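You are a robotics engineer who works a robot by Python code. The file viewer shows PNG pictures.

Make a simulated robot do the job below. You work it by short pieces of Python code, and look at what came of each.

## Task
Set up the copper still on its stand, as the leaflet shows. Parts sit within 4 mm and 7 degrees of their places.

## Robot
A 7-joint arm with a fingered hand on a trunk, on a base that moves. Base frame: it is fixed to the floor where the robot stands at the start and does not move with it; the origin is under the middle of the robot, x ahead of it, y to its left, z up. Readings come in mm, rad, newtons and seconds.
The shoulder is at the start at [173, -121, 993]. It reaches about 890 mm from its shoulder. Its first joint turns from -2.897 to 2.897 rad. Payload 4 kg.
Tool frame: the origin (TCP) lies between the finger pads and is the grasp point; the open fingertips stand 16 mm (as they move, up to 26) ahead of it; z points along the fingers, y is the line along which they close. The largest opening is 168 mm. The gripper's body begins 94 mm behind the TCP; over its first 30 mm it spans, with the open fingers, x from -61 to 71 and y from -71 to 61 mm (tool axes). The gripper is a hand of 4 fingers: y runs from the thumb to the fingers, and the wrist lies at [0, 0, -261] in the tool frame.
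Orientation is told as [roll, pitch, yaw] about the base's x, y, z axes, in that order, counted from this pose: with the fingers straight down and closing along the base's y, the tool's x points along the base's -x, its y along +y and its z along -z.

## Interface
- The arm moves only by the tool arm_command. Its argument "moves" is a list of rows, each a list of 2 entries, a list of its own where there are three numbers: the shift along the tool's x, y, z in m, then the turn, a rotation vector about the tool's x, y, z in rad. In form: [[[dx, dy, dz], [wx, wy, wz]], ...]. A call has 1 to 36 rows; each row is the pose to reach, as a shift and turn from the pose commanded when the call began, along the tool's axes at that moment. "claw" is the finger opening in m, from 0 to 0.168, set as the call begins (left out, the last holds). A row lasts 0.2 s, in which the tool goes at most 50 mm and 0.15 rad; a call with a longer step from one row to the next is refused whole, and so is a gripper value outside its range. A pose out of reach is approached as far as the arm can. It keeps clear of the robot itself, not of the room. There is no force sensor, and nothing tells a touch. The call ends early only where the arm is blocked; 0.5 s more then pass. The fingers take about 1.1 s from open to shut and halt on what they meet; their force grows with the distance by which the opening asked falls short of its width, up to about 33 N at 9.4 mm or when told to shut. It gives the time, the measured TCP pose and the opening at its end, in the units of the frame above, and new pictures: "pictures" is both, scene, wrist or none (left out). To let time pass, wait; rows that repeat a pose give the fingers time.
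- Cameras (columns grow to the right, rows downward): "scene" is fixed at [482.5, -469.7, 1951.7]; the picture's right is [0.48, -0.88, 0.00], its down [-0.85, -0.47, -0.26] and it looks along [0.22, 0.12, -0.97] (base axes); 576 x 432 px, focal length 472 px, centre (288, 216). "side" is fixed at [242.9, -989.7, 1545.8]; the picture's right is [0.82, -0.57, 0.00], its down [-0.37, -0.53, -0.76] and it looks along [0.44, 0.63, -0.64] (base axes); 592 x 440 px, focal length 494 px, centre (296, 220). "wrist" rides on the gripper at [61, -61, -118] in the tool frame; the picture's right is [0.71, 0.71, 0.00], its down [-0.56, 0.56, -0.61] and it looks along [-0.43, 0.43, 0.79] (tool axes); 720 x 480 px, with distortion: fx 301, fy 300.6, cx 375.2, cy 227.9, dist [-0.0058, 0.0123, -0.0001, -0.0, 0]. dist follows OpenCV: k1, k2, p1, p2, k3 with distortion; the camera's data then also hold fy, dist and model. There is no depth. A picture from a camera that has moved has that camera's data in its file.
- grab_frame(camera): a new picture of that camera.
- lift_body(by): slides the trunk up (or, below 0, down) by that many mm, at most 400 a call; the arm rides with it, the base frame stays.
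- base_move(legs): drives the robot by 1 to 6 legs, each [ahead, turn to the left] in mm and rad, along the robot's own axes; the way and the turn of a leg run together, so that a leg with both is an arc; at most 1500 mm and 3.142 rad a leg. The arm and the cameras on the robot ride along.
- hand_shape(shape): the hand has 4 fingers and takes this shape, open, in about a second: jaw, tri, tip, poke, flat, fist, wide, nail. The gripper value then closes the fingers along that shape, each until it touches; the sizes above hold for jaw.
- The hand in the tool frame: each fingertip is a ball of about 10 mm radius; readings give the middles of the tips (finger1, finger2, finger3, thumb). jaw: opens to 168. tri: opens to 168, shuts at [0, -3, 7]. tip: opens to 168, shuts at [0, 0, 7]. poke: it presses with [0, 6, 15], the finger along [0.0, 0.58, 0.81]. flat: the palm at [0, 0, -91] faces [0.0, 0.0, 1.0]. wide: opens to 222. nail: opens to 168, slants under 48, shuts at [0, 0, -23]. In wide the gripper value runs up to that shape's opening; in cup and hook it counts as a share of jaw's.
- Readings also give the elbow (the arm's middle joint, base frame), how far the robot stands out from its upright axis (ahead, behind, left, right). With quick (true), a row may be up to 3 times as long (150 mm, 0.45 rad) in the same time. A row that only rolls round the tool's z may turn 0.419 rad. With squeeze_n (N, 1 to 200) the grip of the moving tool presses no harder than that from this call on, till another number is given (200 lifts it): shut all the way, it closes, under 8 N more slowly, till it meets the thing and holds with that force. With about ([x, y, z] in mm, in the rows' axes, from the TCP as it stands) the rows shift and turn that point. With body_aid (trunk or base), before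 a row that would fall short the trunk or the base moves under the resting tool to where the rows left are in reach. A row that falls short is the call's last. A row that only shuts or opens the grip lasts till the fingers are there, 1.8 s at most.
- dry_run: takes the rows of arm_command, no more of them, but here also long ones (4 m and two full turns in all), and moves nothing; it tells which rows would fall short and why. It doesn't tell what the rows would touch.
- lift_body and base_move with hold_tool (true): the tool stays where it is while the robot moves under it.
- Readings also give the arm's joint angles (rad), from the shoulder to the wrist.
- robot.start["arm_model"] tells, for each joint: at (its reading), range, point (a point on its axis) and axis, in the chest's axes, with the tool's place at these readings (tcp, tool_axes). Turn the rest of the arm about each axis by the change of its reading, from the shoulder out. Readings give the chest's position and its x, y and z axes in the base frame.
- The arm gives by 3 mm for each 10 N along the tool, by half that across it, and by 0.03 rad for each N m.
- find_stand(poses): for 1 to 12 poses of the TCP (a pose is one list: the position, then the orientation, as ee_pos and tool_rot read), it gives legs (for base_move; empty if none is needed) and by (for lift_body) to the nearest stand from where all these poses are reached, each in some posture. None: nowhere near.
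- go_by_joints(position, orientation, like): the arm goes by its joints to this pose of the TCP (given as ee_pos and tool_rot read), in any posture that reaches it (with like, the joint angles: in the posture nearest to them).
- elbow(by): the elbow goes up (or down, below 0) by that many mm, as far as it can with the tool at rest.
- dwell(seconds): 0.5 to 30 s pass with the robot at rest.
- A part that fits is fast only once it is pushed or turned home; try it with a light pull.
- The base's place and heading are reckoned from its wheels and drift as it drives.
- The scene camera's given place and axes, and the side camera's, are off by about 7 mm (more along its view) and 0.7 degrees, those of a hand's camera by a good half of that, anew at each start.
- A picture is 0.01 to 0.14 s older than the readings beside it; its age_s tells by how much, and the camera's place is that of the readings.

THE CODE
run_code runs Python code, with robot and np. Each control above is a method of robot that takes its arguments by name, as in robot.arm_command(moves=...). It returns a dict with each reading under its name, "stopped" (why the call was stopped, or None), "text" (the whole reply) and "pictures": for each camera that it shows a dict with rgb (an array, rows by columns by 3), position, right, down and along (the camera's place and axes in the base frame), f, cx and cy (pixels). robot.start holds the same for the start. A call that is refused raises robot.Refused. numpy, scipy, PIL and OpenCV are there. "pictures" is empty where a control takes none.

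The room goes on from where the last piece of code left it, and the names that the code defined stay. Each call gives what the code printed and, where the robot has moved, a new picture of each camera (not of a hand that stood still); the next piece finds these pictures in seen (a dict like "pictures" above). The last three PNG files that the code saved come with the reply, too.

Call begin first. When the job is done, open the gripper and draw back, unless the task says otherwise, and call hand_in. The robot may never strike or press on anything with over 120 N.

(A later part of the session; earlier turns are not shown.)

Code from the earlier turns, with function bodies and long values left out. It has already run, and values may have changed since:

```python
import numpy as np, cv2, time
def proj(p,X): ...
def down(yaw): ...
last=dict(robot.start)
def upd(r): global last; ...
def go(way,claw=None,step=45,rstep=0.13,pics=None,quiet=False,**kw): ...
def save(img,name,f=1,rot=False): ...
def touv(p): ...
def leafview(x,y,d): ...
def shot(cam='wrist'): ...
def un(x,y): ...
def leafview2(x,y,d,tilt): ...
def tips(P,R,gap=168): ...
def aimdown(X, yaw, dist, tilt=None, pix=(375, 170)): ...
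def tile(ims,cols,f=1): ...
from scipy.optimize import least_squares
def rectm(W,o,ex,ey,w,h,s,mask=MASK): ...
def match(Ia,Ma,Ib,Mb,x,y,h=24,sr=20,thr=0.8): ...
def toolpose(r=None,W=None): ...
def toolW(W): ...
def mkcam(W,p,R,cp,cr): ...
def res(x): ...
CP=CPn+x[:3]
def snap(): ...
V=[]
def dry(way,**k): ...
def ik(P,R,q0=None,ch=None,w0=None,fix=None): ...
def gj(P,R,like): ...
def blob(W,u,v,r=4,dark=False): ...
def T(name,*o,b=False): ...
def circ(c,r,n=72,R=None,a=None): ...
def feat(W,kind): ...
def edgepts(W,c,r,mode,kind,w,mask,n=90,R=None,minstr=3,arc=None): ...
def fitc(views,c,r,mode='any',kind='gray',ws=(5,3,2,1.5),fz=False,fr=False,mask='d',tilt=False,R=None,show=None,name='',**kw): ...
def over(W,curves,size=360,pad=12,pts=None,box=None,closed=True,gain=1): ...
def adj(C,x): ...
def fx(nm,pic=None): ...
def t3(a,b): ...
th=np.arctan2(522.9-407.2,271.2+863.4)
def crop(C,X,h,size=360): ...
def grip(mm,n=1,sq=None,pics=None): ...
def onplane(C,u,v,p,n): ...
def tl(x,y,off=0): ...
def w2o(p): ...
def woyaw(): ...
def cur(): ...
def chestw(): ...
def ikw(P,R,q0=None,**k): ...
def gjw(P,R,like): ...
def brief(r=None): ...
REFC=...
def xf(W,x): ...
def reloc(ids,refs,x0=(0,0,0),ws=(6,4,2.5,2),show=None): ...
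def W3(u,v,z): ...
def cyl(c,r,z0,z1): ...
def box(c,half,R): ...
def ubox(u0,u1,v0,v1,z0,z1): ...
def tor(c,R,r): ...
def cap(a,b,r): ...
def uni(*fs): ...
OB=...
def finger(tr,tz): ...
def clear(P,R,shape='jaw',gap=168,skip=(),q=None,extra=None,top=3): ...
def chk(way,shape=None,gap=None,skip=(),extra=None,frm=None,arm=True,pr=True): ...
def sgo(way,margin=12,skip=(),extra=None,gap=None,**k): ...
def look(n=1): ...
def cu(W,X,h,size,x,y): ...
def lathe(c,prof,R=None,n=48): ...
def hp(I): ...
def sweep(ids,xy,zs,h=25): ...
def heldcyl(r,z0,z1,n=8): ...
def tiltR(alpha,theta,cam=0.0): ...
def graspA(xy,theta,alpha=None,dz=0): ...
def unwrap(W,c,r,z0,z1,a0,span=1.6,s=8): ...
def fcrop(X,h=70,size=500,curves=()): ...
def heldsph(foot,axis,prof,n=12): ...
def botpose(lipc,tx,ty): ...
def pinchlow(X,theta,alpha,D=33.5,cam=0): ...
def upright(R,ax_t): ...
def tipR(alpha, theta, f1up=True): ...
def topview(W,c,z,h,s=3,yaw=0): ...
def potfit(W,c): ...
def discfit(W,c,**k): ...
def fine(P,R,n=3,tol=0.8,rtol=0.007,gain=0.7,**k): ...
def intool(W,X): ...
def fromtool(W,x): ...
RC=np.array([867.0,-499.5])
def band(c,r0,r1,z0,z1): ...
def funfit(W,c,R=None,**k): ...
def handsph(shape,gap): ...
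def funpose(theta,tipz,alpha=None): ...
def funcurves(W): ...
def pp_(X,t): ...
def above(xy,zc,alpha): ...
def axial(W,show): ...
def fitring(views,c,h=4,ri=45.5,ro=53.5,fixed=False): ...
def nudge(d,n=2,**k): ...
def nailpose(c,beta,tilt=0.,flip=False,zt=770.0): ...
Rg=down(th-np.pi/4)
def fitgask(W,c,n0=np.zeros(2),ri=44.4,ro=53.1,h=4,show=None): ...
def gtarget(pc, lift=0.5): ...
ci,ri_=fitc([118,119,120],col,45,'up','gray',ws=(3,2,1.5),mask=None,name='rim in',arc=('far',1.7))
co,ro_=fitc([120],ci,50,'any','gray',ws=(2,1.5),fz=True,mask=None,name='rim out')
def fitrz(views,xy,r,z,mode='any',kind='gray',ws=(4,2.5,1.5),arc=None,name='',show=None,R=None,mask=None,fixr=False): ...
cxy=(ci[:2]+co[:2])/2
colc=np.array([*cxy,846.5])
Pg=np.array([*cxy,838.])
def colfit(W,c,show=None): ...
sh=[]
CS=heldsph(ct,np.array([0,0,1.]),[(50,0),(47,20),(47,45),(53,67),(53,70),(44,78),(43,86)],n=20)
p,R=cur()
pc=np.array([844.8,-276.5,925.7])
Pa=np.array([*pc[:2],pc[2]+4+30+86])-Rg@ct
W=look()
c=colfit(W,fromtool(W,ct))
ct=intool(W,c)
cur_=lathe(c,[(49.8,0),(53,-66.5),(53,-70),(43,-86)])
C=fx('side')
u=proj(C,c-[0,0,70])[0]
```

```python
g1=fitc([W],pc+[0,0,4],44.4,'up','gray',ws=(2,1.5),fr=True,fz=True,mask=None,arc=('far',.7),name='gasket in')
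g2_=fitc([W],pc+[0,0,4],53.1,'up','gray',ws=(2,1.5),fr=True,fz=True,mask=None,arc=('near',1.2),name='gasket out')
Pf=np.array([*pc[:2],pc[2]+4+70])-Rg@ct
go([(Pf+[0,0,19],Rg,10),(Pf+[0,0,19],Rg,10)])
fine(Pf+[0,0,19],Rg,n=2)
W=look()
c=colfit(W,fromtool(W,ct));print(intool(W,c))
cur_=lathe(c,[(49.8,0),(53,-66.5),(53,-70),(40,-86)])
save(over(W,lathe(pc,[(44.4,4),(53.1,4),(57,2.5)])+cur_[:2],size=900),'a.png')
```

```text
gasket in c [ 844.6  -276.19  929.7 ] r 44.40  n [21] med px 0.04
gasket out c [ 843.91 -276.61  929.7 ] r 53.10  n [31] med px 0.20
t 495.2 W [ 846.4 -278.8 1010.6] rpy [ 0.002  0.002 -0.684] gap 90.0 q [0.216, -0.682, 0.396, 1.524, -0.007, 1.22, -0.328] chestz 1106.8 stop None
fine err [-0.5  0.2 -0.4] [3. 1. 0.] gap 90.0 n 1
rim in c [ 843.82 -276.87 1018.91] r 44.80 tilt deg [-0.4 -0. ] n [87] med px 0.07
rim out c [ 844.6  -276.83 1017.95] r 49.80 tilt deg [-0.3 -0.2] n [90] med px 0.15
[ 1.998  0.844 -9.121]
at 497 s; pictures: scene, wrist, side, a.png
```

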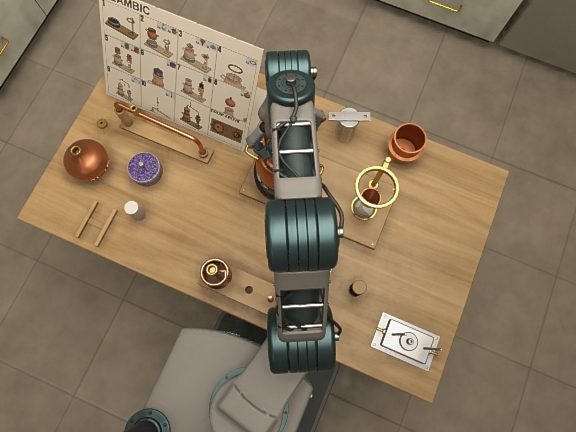

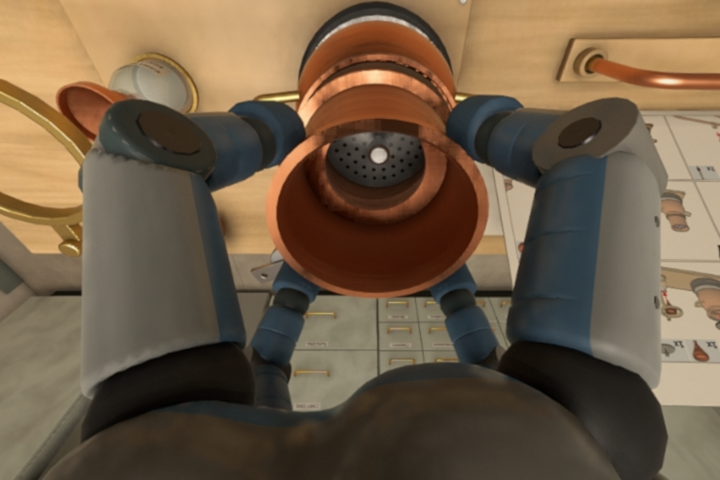

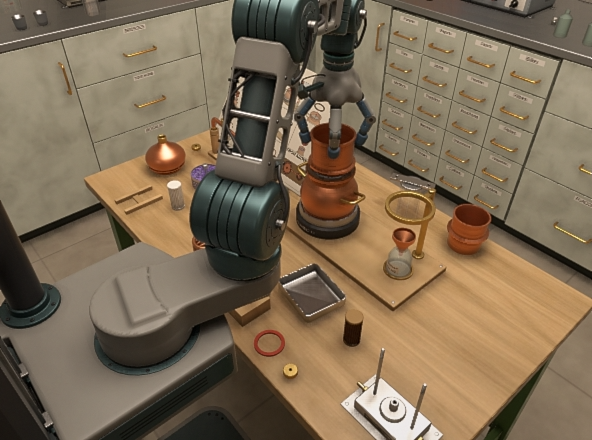

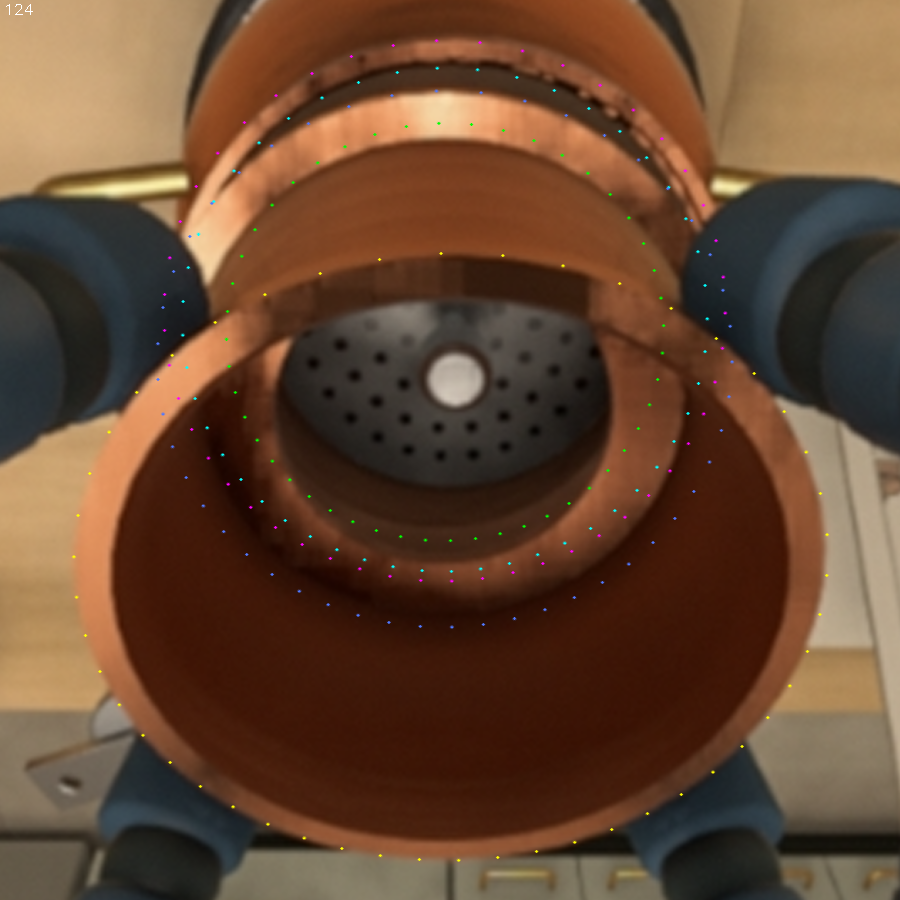

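```python
p,R=cur()
go([(Pf+[0,0,3],Rg,3),(Pf+[0,0,3],Rg,3)])
print(cur()[0]-Pf)
for i in range(3):
    z0=cur()[0][2];nudge([0,0,-1.5],2);W=snap()
    c=colfit(W,fromtool(W,ct));print('dz',round(cur()[0][2]-z0,2),(cur()[0]-Pf).round(2),intool(W,c).round(2),last['fingertips'])
cur_=lathe(c,[(49.8,0),(53,-66.5),(53,-70),(40,-86)])
save(over(W,lathe(pc,[(57,2.5)])+cur_[:2],size=900),'a.png')
C=fx('side');u=proj(C,c-[0,0,70])[0]
save(over(C,[],size=700,box=(*u,45)),'b.png')
```

```text
t 498.9 W [ 845.1 -280.3  993.7] rpy [-0.001 -0.002 -0.684] gap 90.0 q [0.22, -0.693, 0.412, 1.559, 0.003, 1.169, -0.333] chestz 1106.8 stop None
[-0.727 -1.781  3.214]
rim in c [ 843.86 -278.63 1003.84] r 44.80 tilt deg [-0.2  0.1] n [90] med px 0.10
rim out c [ 844.65 -278.59 1002.87] r 49.80 tilt deg [-0.1 -0.2] n [89] med px 0.13
dz -0.4 [-0.63 -1.98  2.81] [ 1.92  0.77 -9.38] [[55.4, -0.6, 7.6], [0.6, 56.6, 5.8], [-53.2, 0.7, 5.4], [-0.2, -53.6, 6.1]]
rim in c [ 843.61 -277.57 1003.76] r 44.80 tilt deg [-0.2  0.1] n [89] med px 0.09
rim out c [ 844.41 -277.54 1002.79] r 49.80 tilt deg [-0.  -0.2] n [89] med px 0.14
dz 0.14 [-0.98 -0.39  2.95] [ 1.91  0.78 -9.44] [[55.4, -0.6, 7.6], [0.6, 56.6, 5.8], [-53.2, 0.7, 5.4], [-0.2, -53.6, 6.1]]
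rim in c [ 843.4  -277.67 1004.35] r 44.80 tilt deg [-0.2  0. ] n [90] med px 0.09
rim out c [ 844.21 -277.66 1003.36] r 49.80 tilt deg [ 0.  -0.3] n [88] med px 0.14
dz 0.81 [-1.27 -0.56  3.77] [ 1.89  0.78 -9.49] [[55.9, -0.8, 5.9], [0.6, 56.6, 5.8], [-53.2, 0.7, 5.4], [-0.2, -53.6, 6.1]]
at 502 s; pictures: scene, wrist, side, a.png, b.png
```

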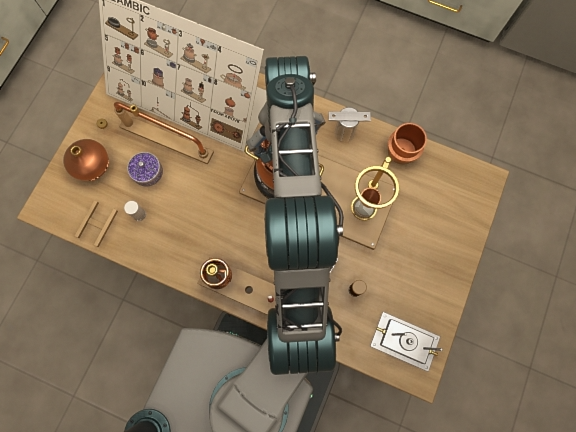

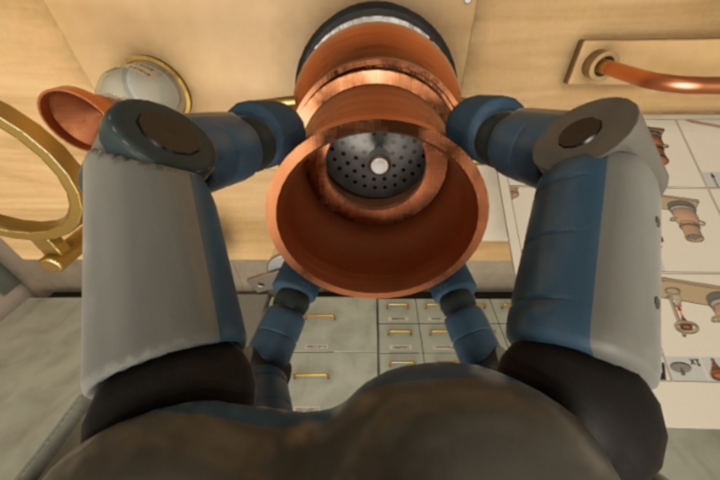

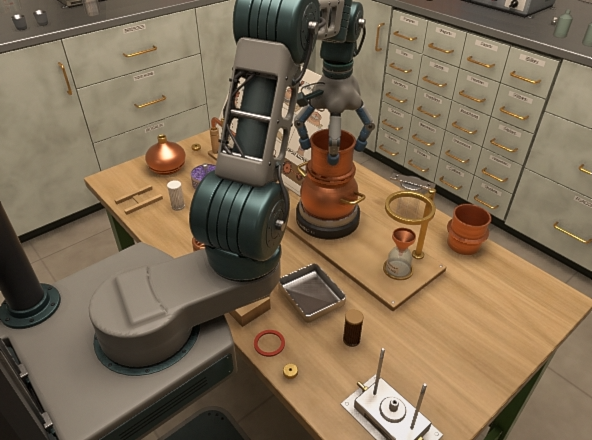

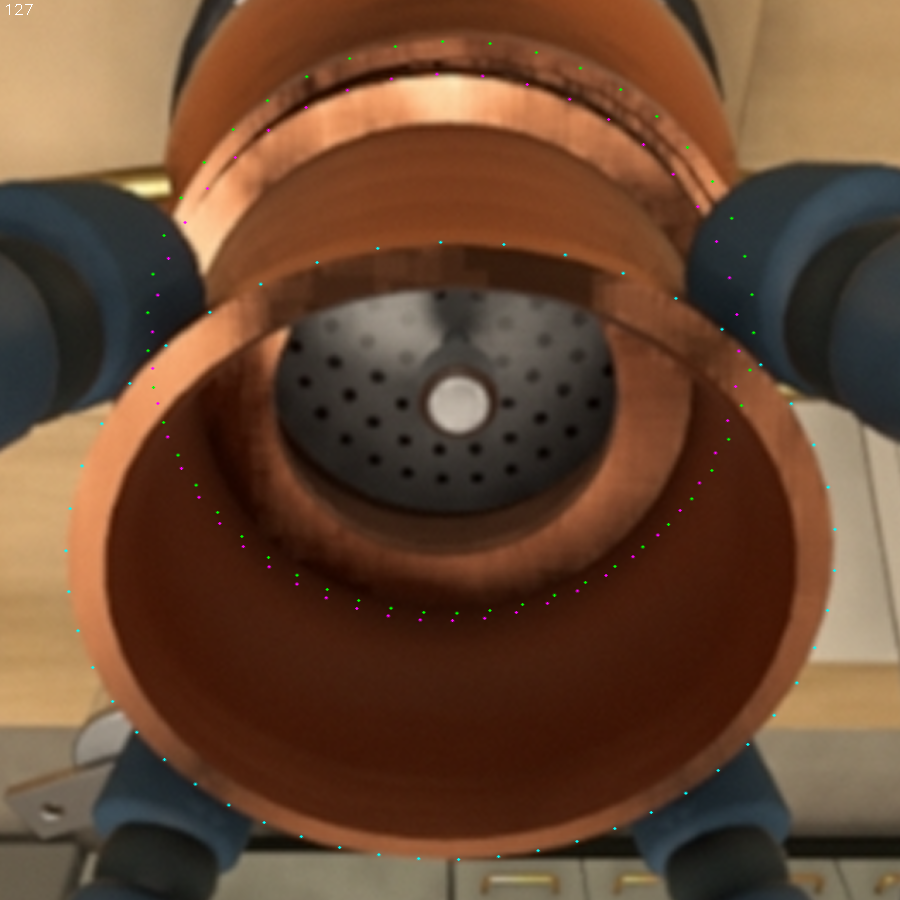

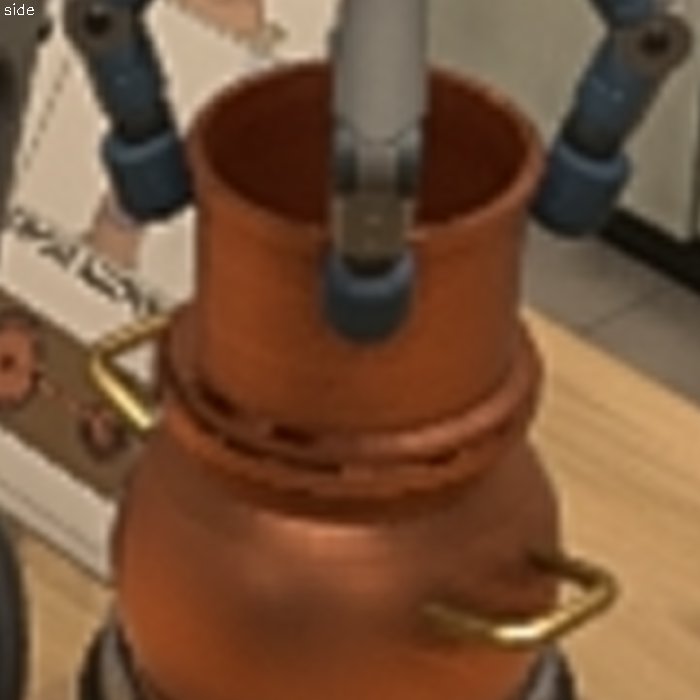

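```python
nudge([0,0,3.0],2)
grip(120,3)
W=look()
c=colfit(W,fromtool(W,ct))
p,R=cur()
OB['column']=cyl(c[0],c[1],53,930,c[2]) if False else OB.get('column')
OB.pop('column',None)
go([(p+[0,0,40],Rg,15)])
W=look();c=colfit(W,c)
C=fx('side');u=proj(C,c-[0,0,70])[0]
save(np.hstack([over(C,[],size=700,box=(*u,35)),over(C,lathe(c,[(49.8,0),(53,-67)])+lathe(pc,[(53.1,4),(57,2.5)]),size=700,box=(*u,35))]),'b.png')
```

```text
rim in c [ 844.3  -277.49 1004.48] r 44.80 tilt deg [-0.2  0. ] n [89] med px 0.08
rim out c [ 844.62 -277.44 1002.56] r 49.80 tilt deg [-0.5  2.9] n [69] med px 0.22
t 505.5 W [ 844.9 -280.3 1032.2] rpy [ 0.002 -0.005 -0.685] gap 119.7 q [0.199, -0.667, 0.368, 1.489, 0.014, 1.283, -0.346] chestz 1107.6 stop None
rim in c [ 843.92 -277.87 1004.15] r 44.80 tilt deg [0.  0.9] n [90] med px 0.13
rim out c [ 844.24 -277.85 1002.96] r 49.80 tilt deg [-0.2  0.2] n [85] med px 0.13
at 506 s; pictures: scene, wrist, side, b.png
```

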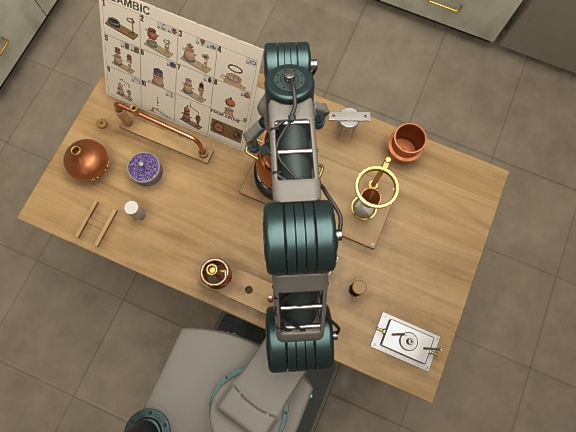

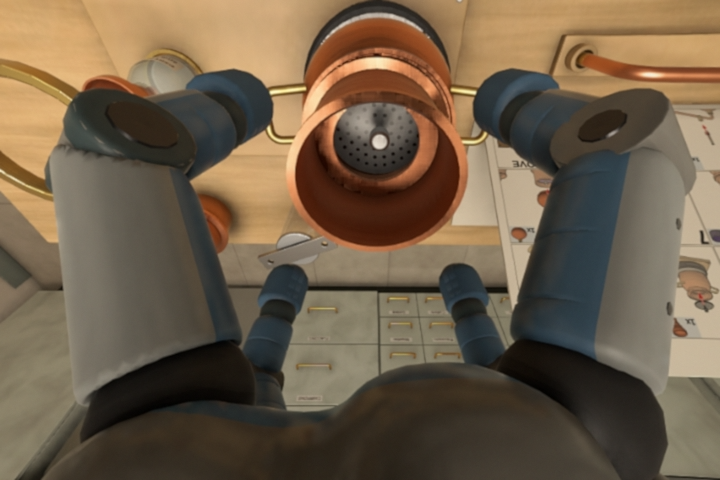

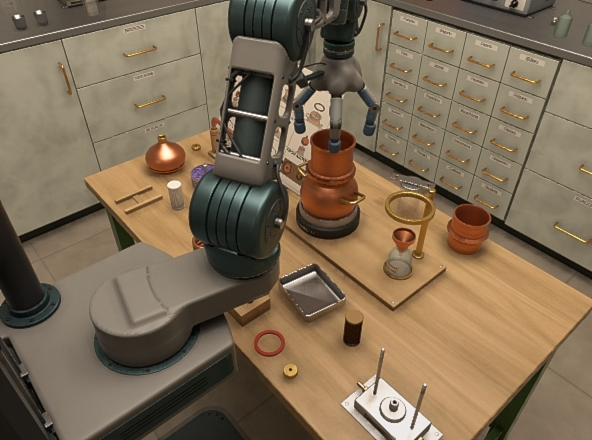

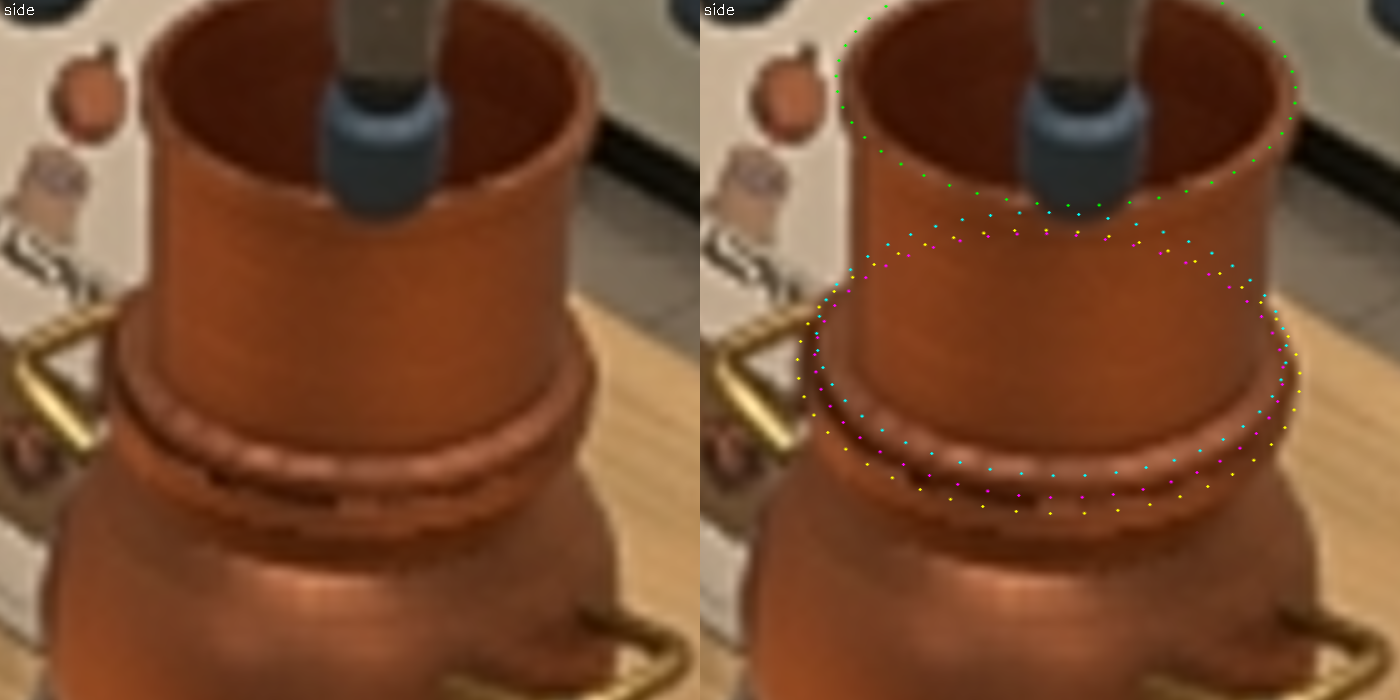

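```python
COLC=np.array([844.1,-277.6,1003.4])
OB['column']=cyl(COLC,53,930,1004)
q=np.array(last['joint angles'])
for cam,tl in [((640,-296,1010),25),((650,-296,1000),30),((660,-296,1020),25),((660,-296,1000),20),((680,-296,1000),15)]:
    R=tiltR(th,-np.radians(tl));
    if R[0,2]<0: R=tiltR(th,np.radians(tl))
    P=np.array(cam,float)-R@CP
    print(cam,tl,P.round(),R[:,2].round(2),ikw(P,R,q),clear(P,R,'jaw',168))
```

```text
(640, -296, 1010) 25 [ 612. -299.  868.] [ 0.42  0.04 -0.91] (array([-1.824,  1.875,  0.212,  2.546, -0.028, -0.052,  2.294]), np.float64(0.0034164156787899)) [(-24.2, 'coil', 'dist3'), (22.3, 'thermo', 'tip2'), (33.7, 'rack', 'tip2')]
(650, -296, 1000) 30 [ 634. -298.  856.] [ 0.5   0.05 -0.87] (array([ 0.467, -2.015,  0.354,  2.546,  0.534,  0.19 , -2.512]), np.float64(0.002605039949184384)) [(-17.3, 'coil', 'dist3'), (18.3, 'rack', 'tip2'), (32.0, 'thermo', 'prox2')]
(660, -296, 1020) 25 [ 632. -299.  878.] [ 0.42  0.04 -0.91] (array([-1.699,  1.779,  0.169,  2.546, -0.04 , -0.008,  2.269]), np.float64(0.0033804299532468975)) [(-11.9, 'coil', 'dist3'), (32.3, 'thermo', 'dist2'), (43.8, 'rack', 'tip3')]
(660, -296, 1000) 20 [ 620. -300.  861.] [ 0.34  0.03 -0.94] (array([-1.646,  1.727,  0.205,  2.546, -0.033,  0.043,  2.267]), np.float64(0.0033105872043121187)) [(-22.4, 'coil', 'dist3'), (23.5, 'thermo', 'tip2'), (31.8, 'rack', 'tip2')]
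(680, -296, 1000) 15 [ 628. -302.  865.] [ 0.26  0.03 -0.97] (array([-1.466,  1.549,  0.158,  2.546, -0.026,  0.178,  2.265]), np.float64(0.003218358996476475)) [(-15.5, 'coil', 'dist3'), (26.0, 'thermo', 'tip2'), (41.2, 'rack', 'tip3')]
at 506 s; pictures: none, as the robot has not moved
```

```python
p,R=cur()
P1=np.array([700,-291,935.])
sgo([(np.array([700,-291,p[2]]),Rg),(P1,Rg)])
W=look()
u=proj(W,COLC-[45,5,65])[0]
save(np.hstack([over(W,[],size=750,box=(*u,60)),over(W,lathe(COLC,[(49.8,0),(53,-67)])+lathe(pc,[(53.1,4),(57,2.5)]),size=750,box=(*u,60))]),'a.png')
```

```text
clear [(11.4, 'column', 'tip2'), (40.3, 'pot', 'tip2'), (83.8, 'coil', 'tip1'), (95.4, 'heater', 'tip2')] ikerr 0.0
Traceback (most recent call last):
  File "code131", line 4, in <module>
    sgo([(np.array([700,-291,p[2]]),Rg),(P1,Rg)])
    ~~~^^^^^^^^^^^^^^^^^^^^^^^^^^^^^^^^^^^^^^^^^^
  File "code34", line 83, in sgo
    assert d>=margin,'too close'
           ^^^^^^^^^
AssertionError: too close
at 506 s; pictures: none, as the robot has not moved
```

```python
sgo([(p+[0,0,12],Rg),(np.array([700,-291,p[2]+12]),Rg),(P1,Rg)])
W=look()
u=proj(W,COLC-[45,5,65])[0]
save(np.hstack([over(W,[],size=750,box=(*u,60)),over(W,lathe(COLC,[(49.8,0),(53,-67)])+lathe(pc,[(53.1,4),(57,2.5)]),size=750,box=(*u,60))]),'a.png')
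```

```text
clear [(23.4, 'column', 'tip2'), (40.3, 'pot', 'tip2'), (83.8, 'coil', 'tip1'), (95.4, 'heater', 'tip2')] ikerr 0.0
t 508.1 W [ 701.9 -290.5  935.2] rpy [ 0.001  0.004 -0.684] gap 119.7 q [0.276, -0.99, 0.122, 2.197, -0.007, 0.82, -0.082] chestz 1107.7 stop None
at 508 s; pictures: scene, wrist, side, a.png
```

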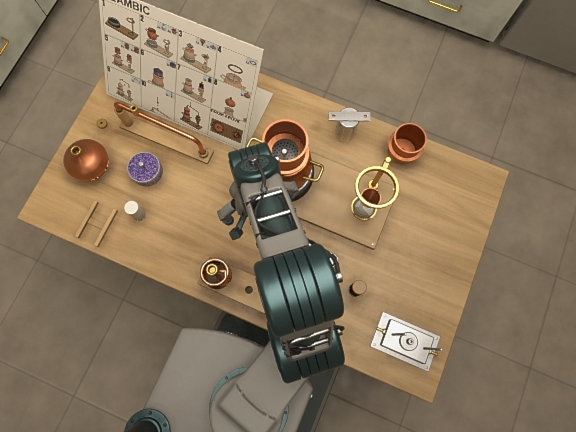

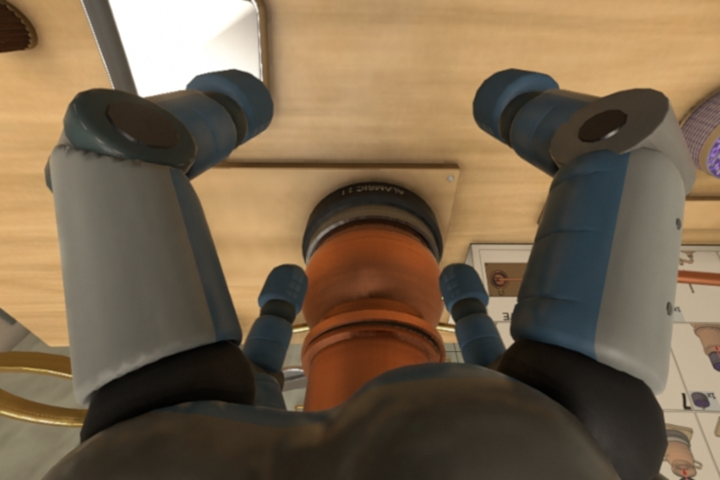

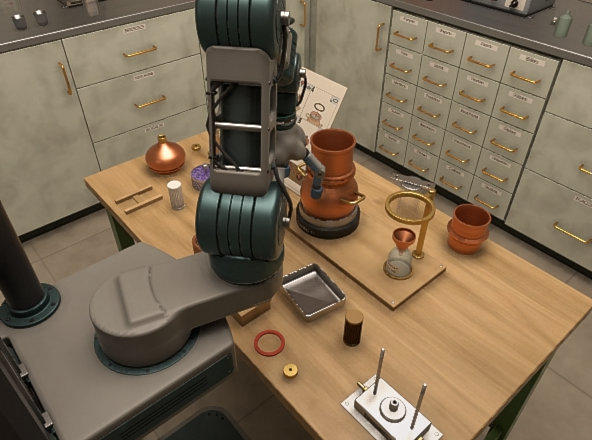

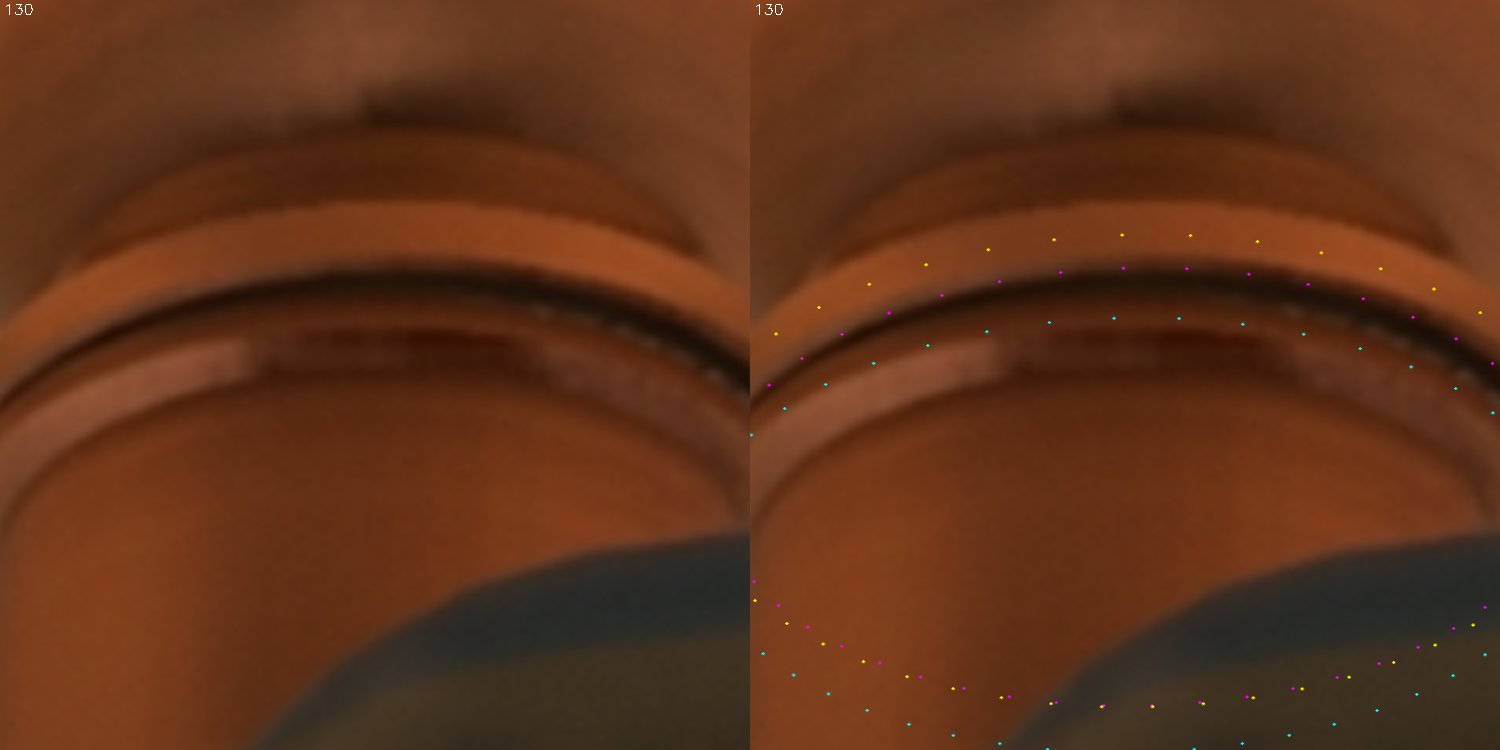

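```python
REFC['column']=(COLC.copy(),47.4,'ridge','gray');REFC.pop('pot',None)
print(REFC)
p,R=cur()
sgo([(np.array([700,-291,1050]),Rg),(np.array([740,-420,1060]),Rg)])
Wb=look()
sh=[];fitc([Wb],*REFC['ring'][:2],*REFC['ring'][2:],name='ring',fr=True);fitc([Wb],*REFC['column'][:2],*REFC['column'][2:],name='col',fr=True)
print(touv(chestw()[0]))
r=upd(robot.base_move(legs=[[45,0]]));brief(r)
print(touv(chestw()[0]))
W=look()
save(over(W,[circ(*REFC[k][:2]) for k in ('ring','column','smallring')],size=900,box=(360,200,250)),'a.png')
```

```text
{'heater': (array([ 844.8, -274.8,  828. ]), 68.4, 'ridge', 'gray'), 'smallring': (array([ 867.501, -499.725,  779.166]), 31.5, 'ridge', 'gray'), 'ring': (array([ 867. , -499.5,  954.5]), 42.3, 'any', 'gray'), 'coil': (array([ 533.514, -263.48 ,  905.816]), 10.5, 'ridge', 'gray'), 'column': (array([ 844.1, -277.6, 1003.4]), 47.4, 'ridge', 'gray')}
clear [(38.5, 'column', 'prox3'), (40.2, 'pot', 'tip2'), (90.0, 'coil', 'tip1'), (93.4, 'ring', 'tip3')] ikerr 0.0
t 510.3 W [ 738.  -419.3 1058.7] rpy [-0.002 -0.001 -0.684] gap 119.6 q [0.494, -0.855, -0.126, 2.005, 0.002, 1.264, -0.443] chestz 1107.7 stop None
ring c [ 864.84 -500.04  953.32] r 42.30  n [77] med px 0.16
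col c [ 901.06 -238.01  940.85] r 47.40  n [12] med px 0.09
[-215.875 -734.843]
t 511.9 W [ 783.5 -414.8 1059.7] rpy [-0.002 -0.002 -0.685] gap 119.6 q [0.492, -0.857, -0.126, 2.005, 0.009, 1.264, -0.443] chestz 1108.0 stop None
[-169.945 -734.549]
at 513 s; pictures: scene, wrist, side, a.png
```

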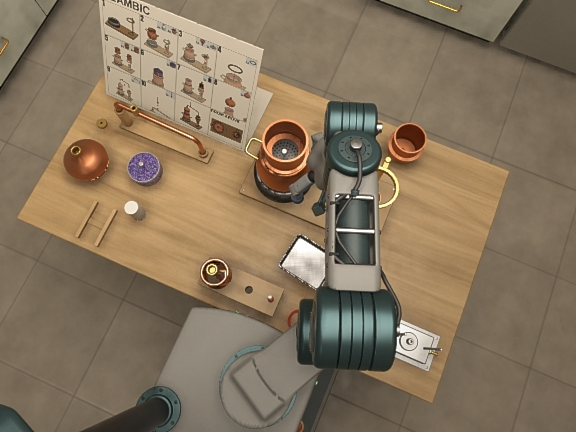

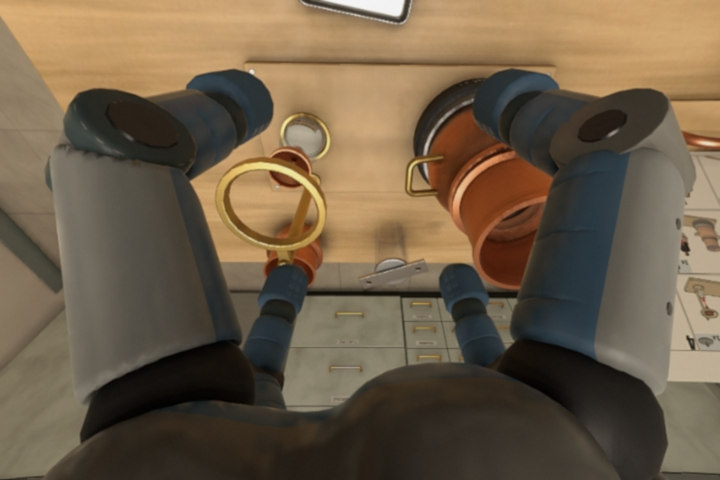

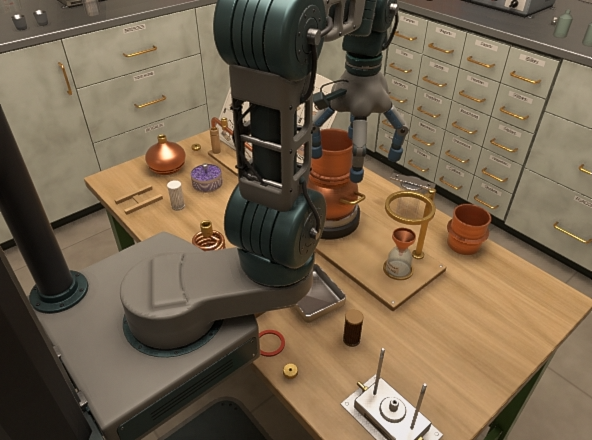

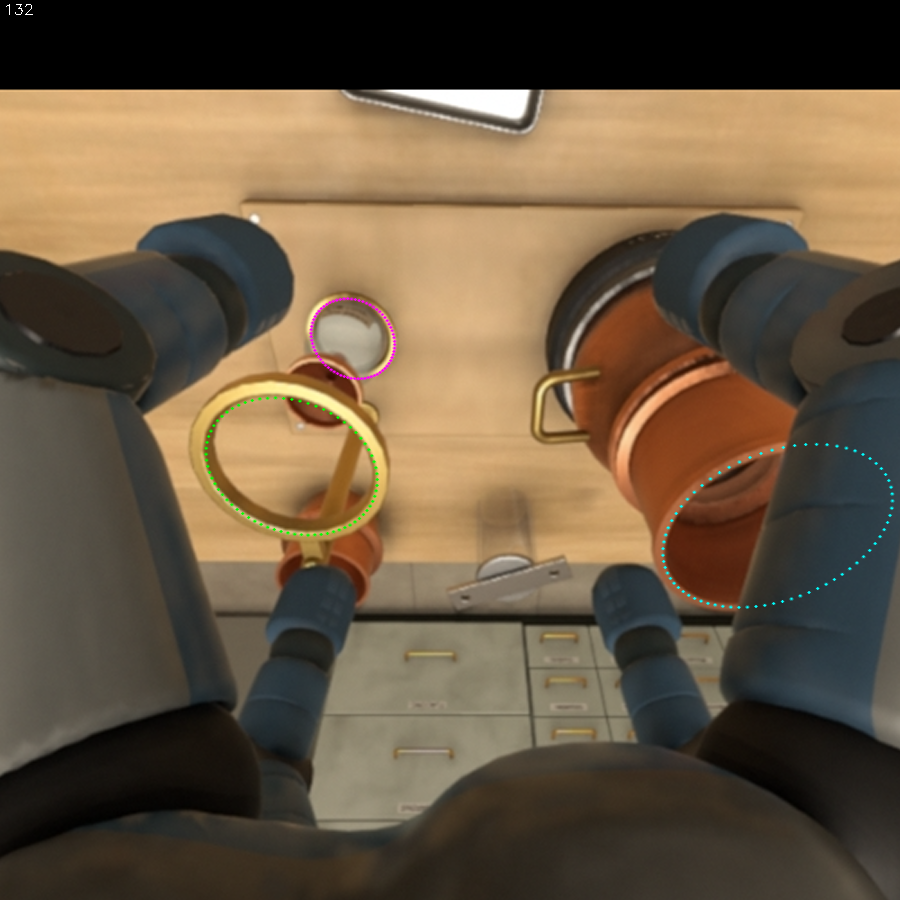

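```python
grip(140,1)
sgo([(np.array([867,-499.5,1050]),Rg),(np.array([867,-499.5,1000]),Rg)])
Wr=look()
Rl=down(th-3*np.pi/4)
sgo([(np.array([1000,-512,1010]),Rg)])
Wc1=look()
sgo([(np.array([1050,-518,995]),Rl),(np.array([1067,-518,900]),Rl,25)])
Wc2=look()
cc0=np.array([1067,-518,845.])
save(np.hstack([over(Wr,[circ(REFC['ring'][0],41.8),circ(REFC['ring'][0],49.7)],size=500,pad=25),over(Wc1,[circ(cc0,40)],size=500,pad=35),over(Wc2,[circ(cc0,40)],size=500,pad=45)]),'a.png')
```

```text
clear [(38.1, 'ring', 'tip2'), (47.4, 'column', 'tip2'), (113.9, 'funnel', 'tip4'), (117.1, 'pot', 'tip2')] ikerr 0.0
t 515.6 W [ 868.1 -499.7 1000.9] rpy [-0.004 -0.001 -0.684] gap 138.8 q [0.609, -0.684, 0.185, 1.859, 0.005, 1.101, -0.73] chestz 1108.1 stop None
clear [(31.8, 'ring', 'tip1'), (108.7, 'funnel', 'tip1'), (111.8, 'column', 'tip1'), (117.8, 'pot', 'tip1')] ikerr 0.0
t 517.2 W [ 999.6 -513.3 1009. ] rpy [ 0.003  0.003 -0.684] gap 138.8 q [0.452, -0.403, 0.628, 1.168, -0.014, 1.346, -0.836] chestz 1108.0 stop None
clear [(25.8, 'ring', 'tip4'), (44.8, 'cooler', 'tip3'), (61.3, 'bar', 'tip1'), (110.6, 'funnel', 'tip4')] ikerr 0.0
t 521.3 W [1065.8 -516.4  899.9] rpy [-0.003  0.001 -2.254] gap 138.8 q [0.187, -0.047, 1.04, 0.827, -0.005, 1.276, 0.635] chestz 1108.1 stop None
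at 522 s; pictures: scene, wrist, side, a.png
```

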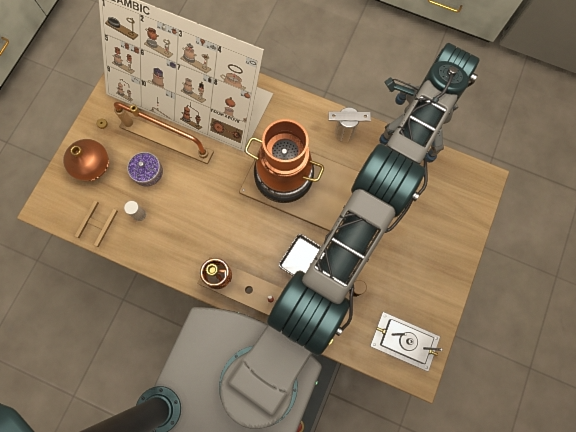

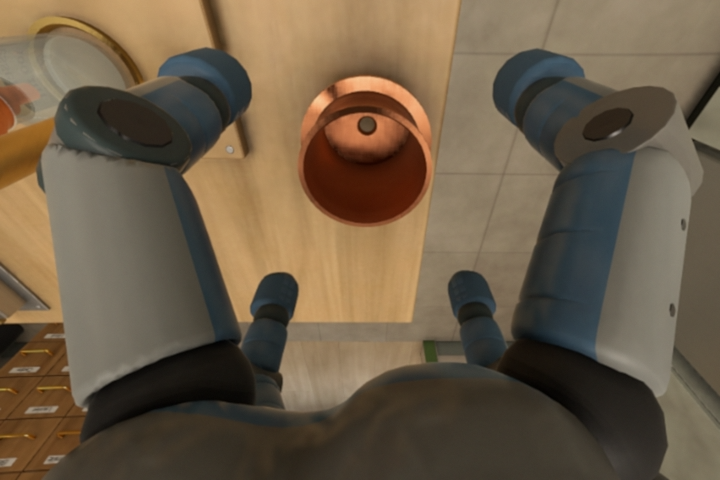

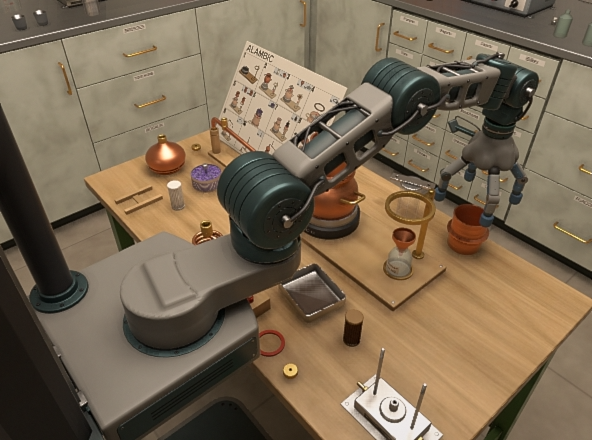

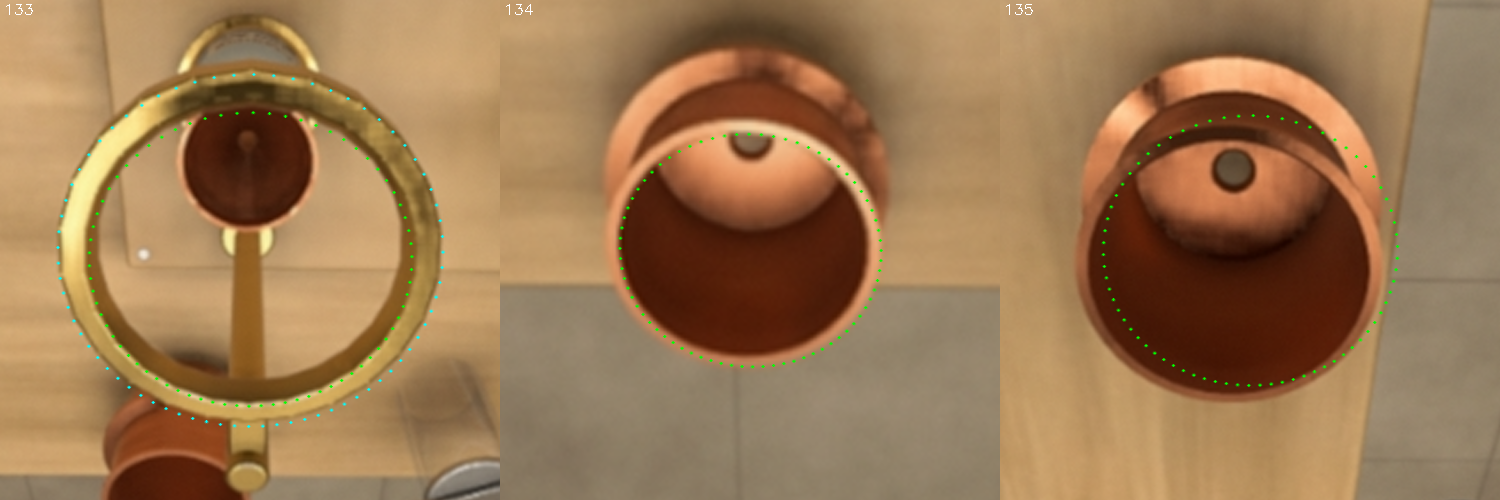

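```python
sh=[]
k0=np.array([1061.5,-520.5,846.])
ki,kri=fitc([134,135],k0,37.5,'up','gray',ws=(4,3,2,1.5),mask=None,name='cooler in',arc=('far',1.9),show=sh)
ko,kro=fitc([134,135],ki,41,'any','gray',ws=(2,1.5),mask=None,name='cooler out',arc=('far',1.7))
kxy=(ki[:2]+ko[:2])/2
fitrz([134,135],kxy,50,812,'dn',arc=('near',1.3),name='flange out',ws=(5,3,1.5),show=sh)
fitrz([134,135],kxy,40,812,'up',arc=('near',1.1),name='flange in',ws=(5,3,1.5),show=sh)
fitrz([134,135],kxy,37.5,765,'dn',arc=('far',0.9),name='floor',ws=(5,3,1.5),fixr=True)
fitrz([135],kxy,6.5,765,'up',name='hole',ws=(3,2,1.5),show=sh)
rc1,rr1=fitc([132,133],RC if len(RC)==3 else np.array([*RC,954.5]),41.8,'up','gray',ws=(3,2,1.5),mask=None,name='ring in',arc=('far',1.5),show=sh)
rc2,rr2=fitc([132,133],rc1,49.7,'dn','rb',ws=(2,1.5),mask=None,name='ring out',arc=('far',1.5))
save(tile([cv2.resize(s,(400,400)) for s in sh],4),'a.png')
```

```text
cooler in c [1061.42 -520.2   850.64] r 37.55  n [55, 55] med px 0.11
cooler out c [1061.43 -520.22  850.34] r 40.95  n [17, 48] med px 0.07
flange out r 47.13 z 810.18 [32, 36] med 0.23
flange in r 38.98 z 811.57 [27, 31] med 0.23
floor r 37.50 z 762.23 [26, 7] med 0.13
hole r 8.23 z 763.69 [90] med 0.04
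ring in c [ 865.1  -499.79  953.56] r 43.03  n [43, 42] med px 0.17
ring out c [ 865.22 -499.85  955.23] r 47.83  n [27, 41] med px 0.26
at 522 s; pictures: a.png
```

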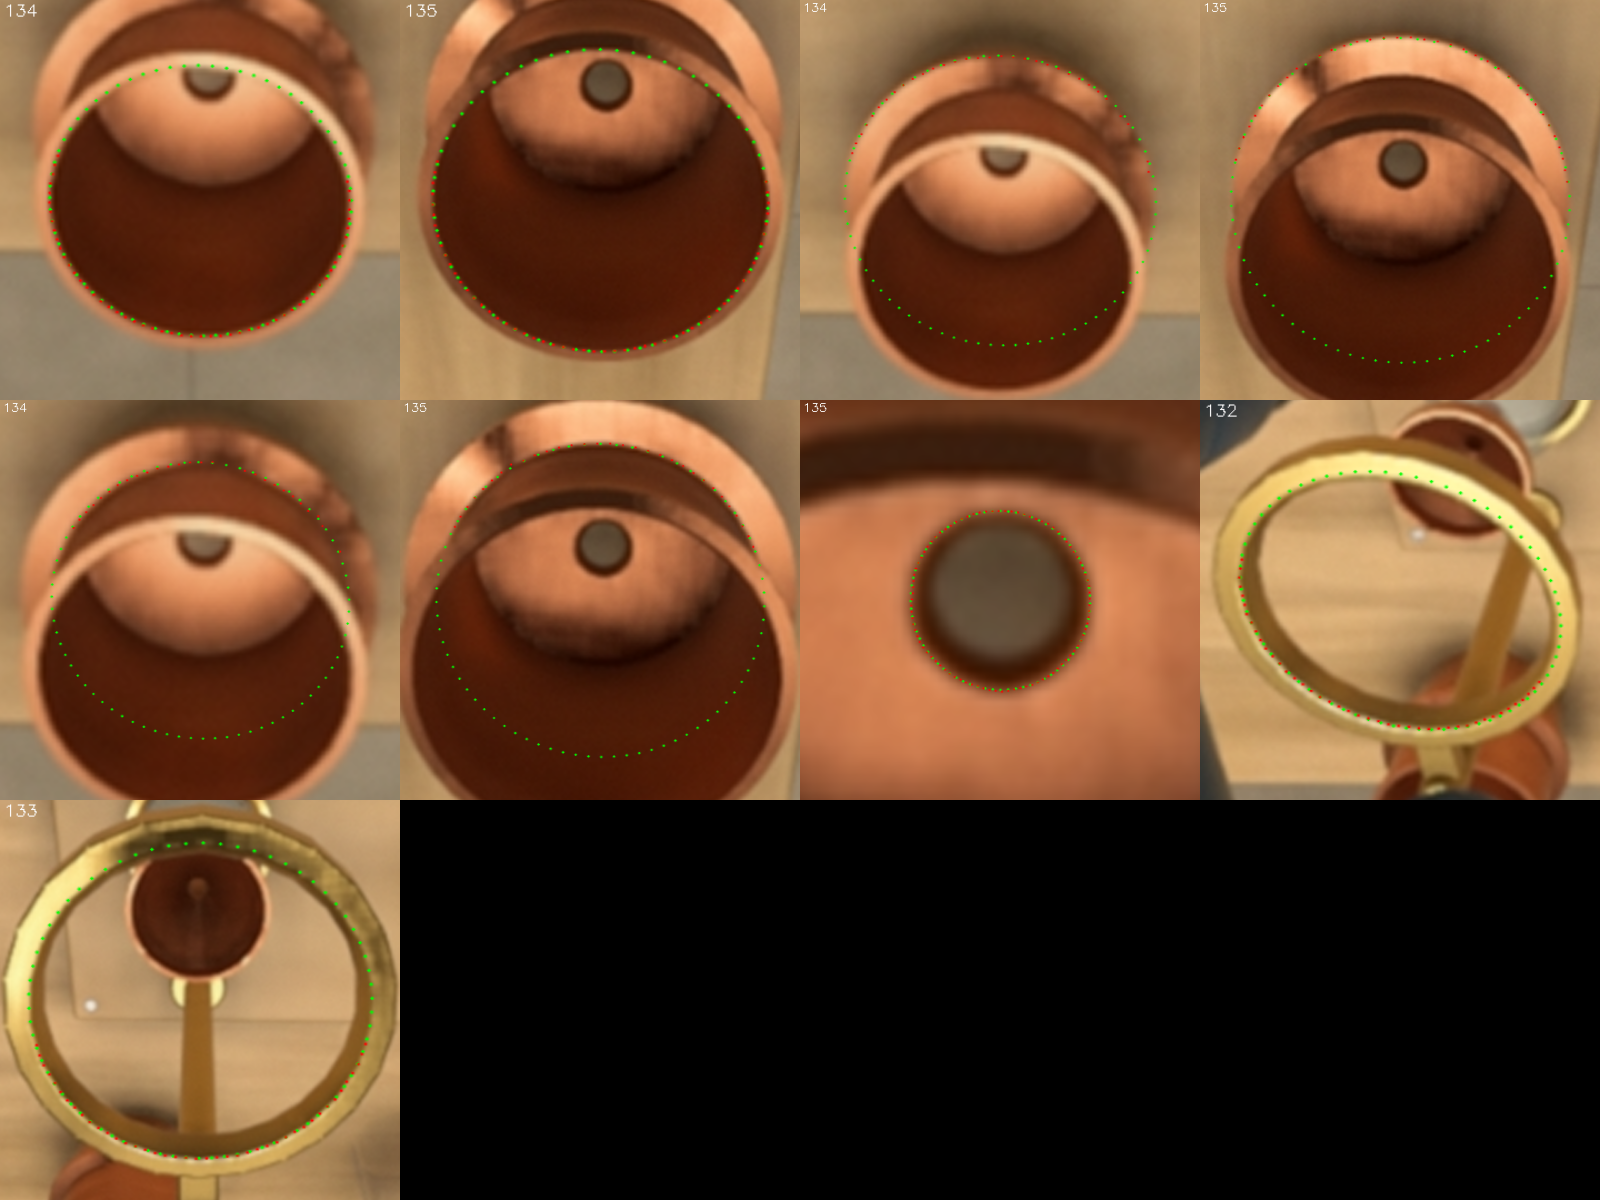

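```python
RC2=np.array([865.15,-499.8,954.5])
OB['cooler']=uni(cyl(kxy,41,760,850.5),cyl(kxy,47.2,806,811.5))
grip(106,1,sq=20)
Pg=np.array([*kxy,842.])
sgo([(Pg+[0,0,35],Rl,15),(Pg+[0,0,35],Rl,15)],margin=8)
fine(Pg+[0,0,35],Rl,n=2)
sgo([(Pg,Rl,10),(Pg,Rl,10)],margin=5)
fine(Pg,Rl,n=2)
grip(0,3,sq=20)
print(last['fingertips'],last['finger_gap'])
W=look()
def koolfit(W,c,show=None):
    c1,_=fitc([W],c,37.55,'any','gray',ws=(3,2,1.5),fr=True,mask=None,tilt=True,name='rim in',show=show)
    c2,_=fitc([W],c,40.95,'any','gray',ws=(2,1.5),fr=True,mask=None,tilt=True,name='rim out')
    h,_=fitc([W],c1-[0,0,87],8.23,'up','gray',ws=(4,2,1.5),fr=True,fz=True,mask=None,name='hole')
    return c1,h
c,h=koolfit(W,np.array([*kxy,850.5]));print(intool(W,c),intool(W,h))
p,R=cur()
go([(p+[0,0,20],R,6)])
W=look();sh=[]
c,h=koolfit(W,fromtool(W,intool(V[-2],c)),sh);ct=intool(W,c);ht=intool(W,h);print(ct,ht,last['fingertips'])
save(over(W,lathe(c,[(37.55,0),(40.95,0),(8.2,-87),(47.1,-40)]),size=900),'a.png')
```

```text
clear [(19.4, 'cooler', 'tip2'), (50.5, 'ring', 'prox4'), (57.3, 'bar', 'tip1'), (100.0, 'table', 'tip1')] ikerr 0.0
t 523.8 W [1061.2 -519.3  876.5] rpy [-0.003  0.001 -2.253] gap 106.2 q [0.194, -0.051, 1.04, 0.909, -0.005, 1.194, 0.63] chestz 1108.0 stop None
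fine err [-0.1  0.2  0.5] [3. 2. 2.] gap 106.2 n 1
clear [(11.9, 'cooler', 'tip2'), (50.4, 'ring', 'prox4'), (54.1, 'bar', 'dist1'), (65.0, 'table', 'tip1')] ikerr 0.0
t 525.5 W [1062.8 -520.4  842.2] rpy [ 0.004 -0.003 -2.254] gap 106.2 q [0.192, -0.051, 1.098, 0.929, 0.012, 1.114, 0.616] chestz 1108.0 stop None
fine err [-0.3 -1.1 -0.9] [3. 2. 2.] gap 106.2 n 1
[[47.1, -0.7, 6.0], [0.0, 46.6, 7.0], [-45.1, 0.1, 5.4], [0.0, -45.2, 5.7]] 74.9
rim in c [1061.75 -520.42  851.75] r 37.55 tilt deg [0.2 0.1] n [88] med px 0.10
rim out c [1061.83 -520.84  851.31] r 40.95 tilt deg [0.3 0.2] n [89] med px 0.11
hole c [1061.42 -520.76  764.75] r 8.23  n [46] med px 0.09
[ 1.003  0.723 -9.889] [ 0.352  0.944 77.109]
t 530.3 W [1060.7 -520.8  861.8] rpy [-0.003  0.001 -2.255] gap 74.9 q [0.23, -0.096, 1.063, 0.918, -0.003, 1.162, 0.641] chestz 1107.5 stop None
rim in c [1062.24 -520.36  872.04] r 37.55 tilt deg [0.  0.3] n [89] med px 0.10
rim out c [1062.31 -520.74  871.59] r 40.95 tilt deg [0.2 0.2] n [90] med px 0.14
hole c [1061.82 -520.82  785.04] r 8.23  n [49] med px 0.08
[ 0.972  0.782 -9.863] [ 0.278  0.951 77.136] [[47.1, -0.7, 6.0], [0.0, 46.6, 7.0], [-45.1, 0.1, 5.4], [0.0, -45.2, 5.7]]
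at 531 s; pictures: scene, wrist, side, a.png
```

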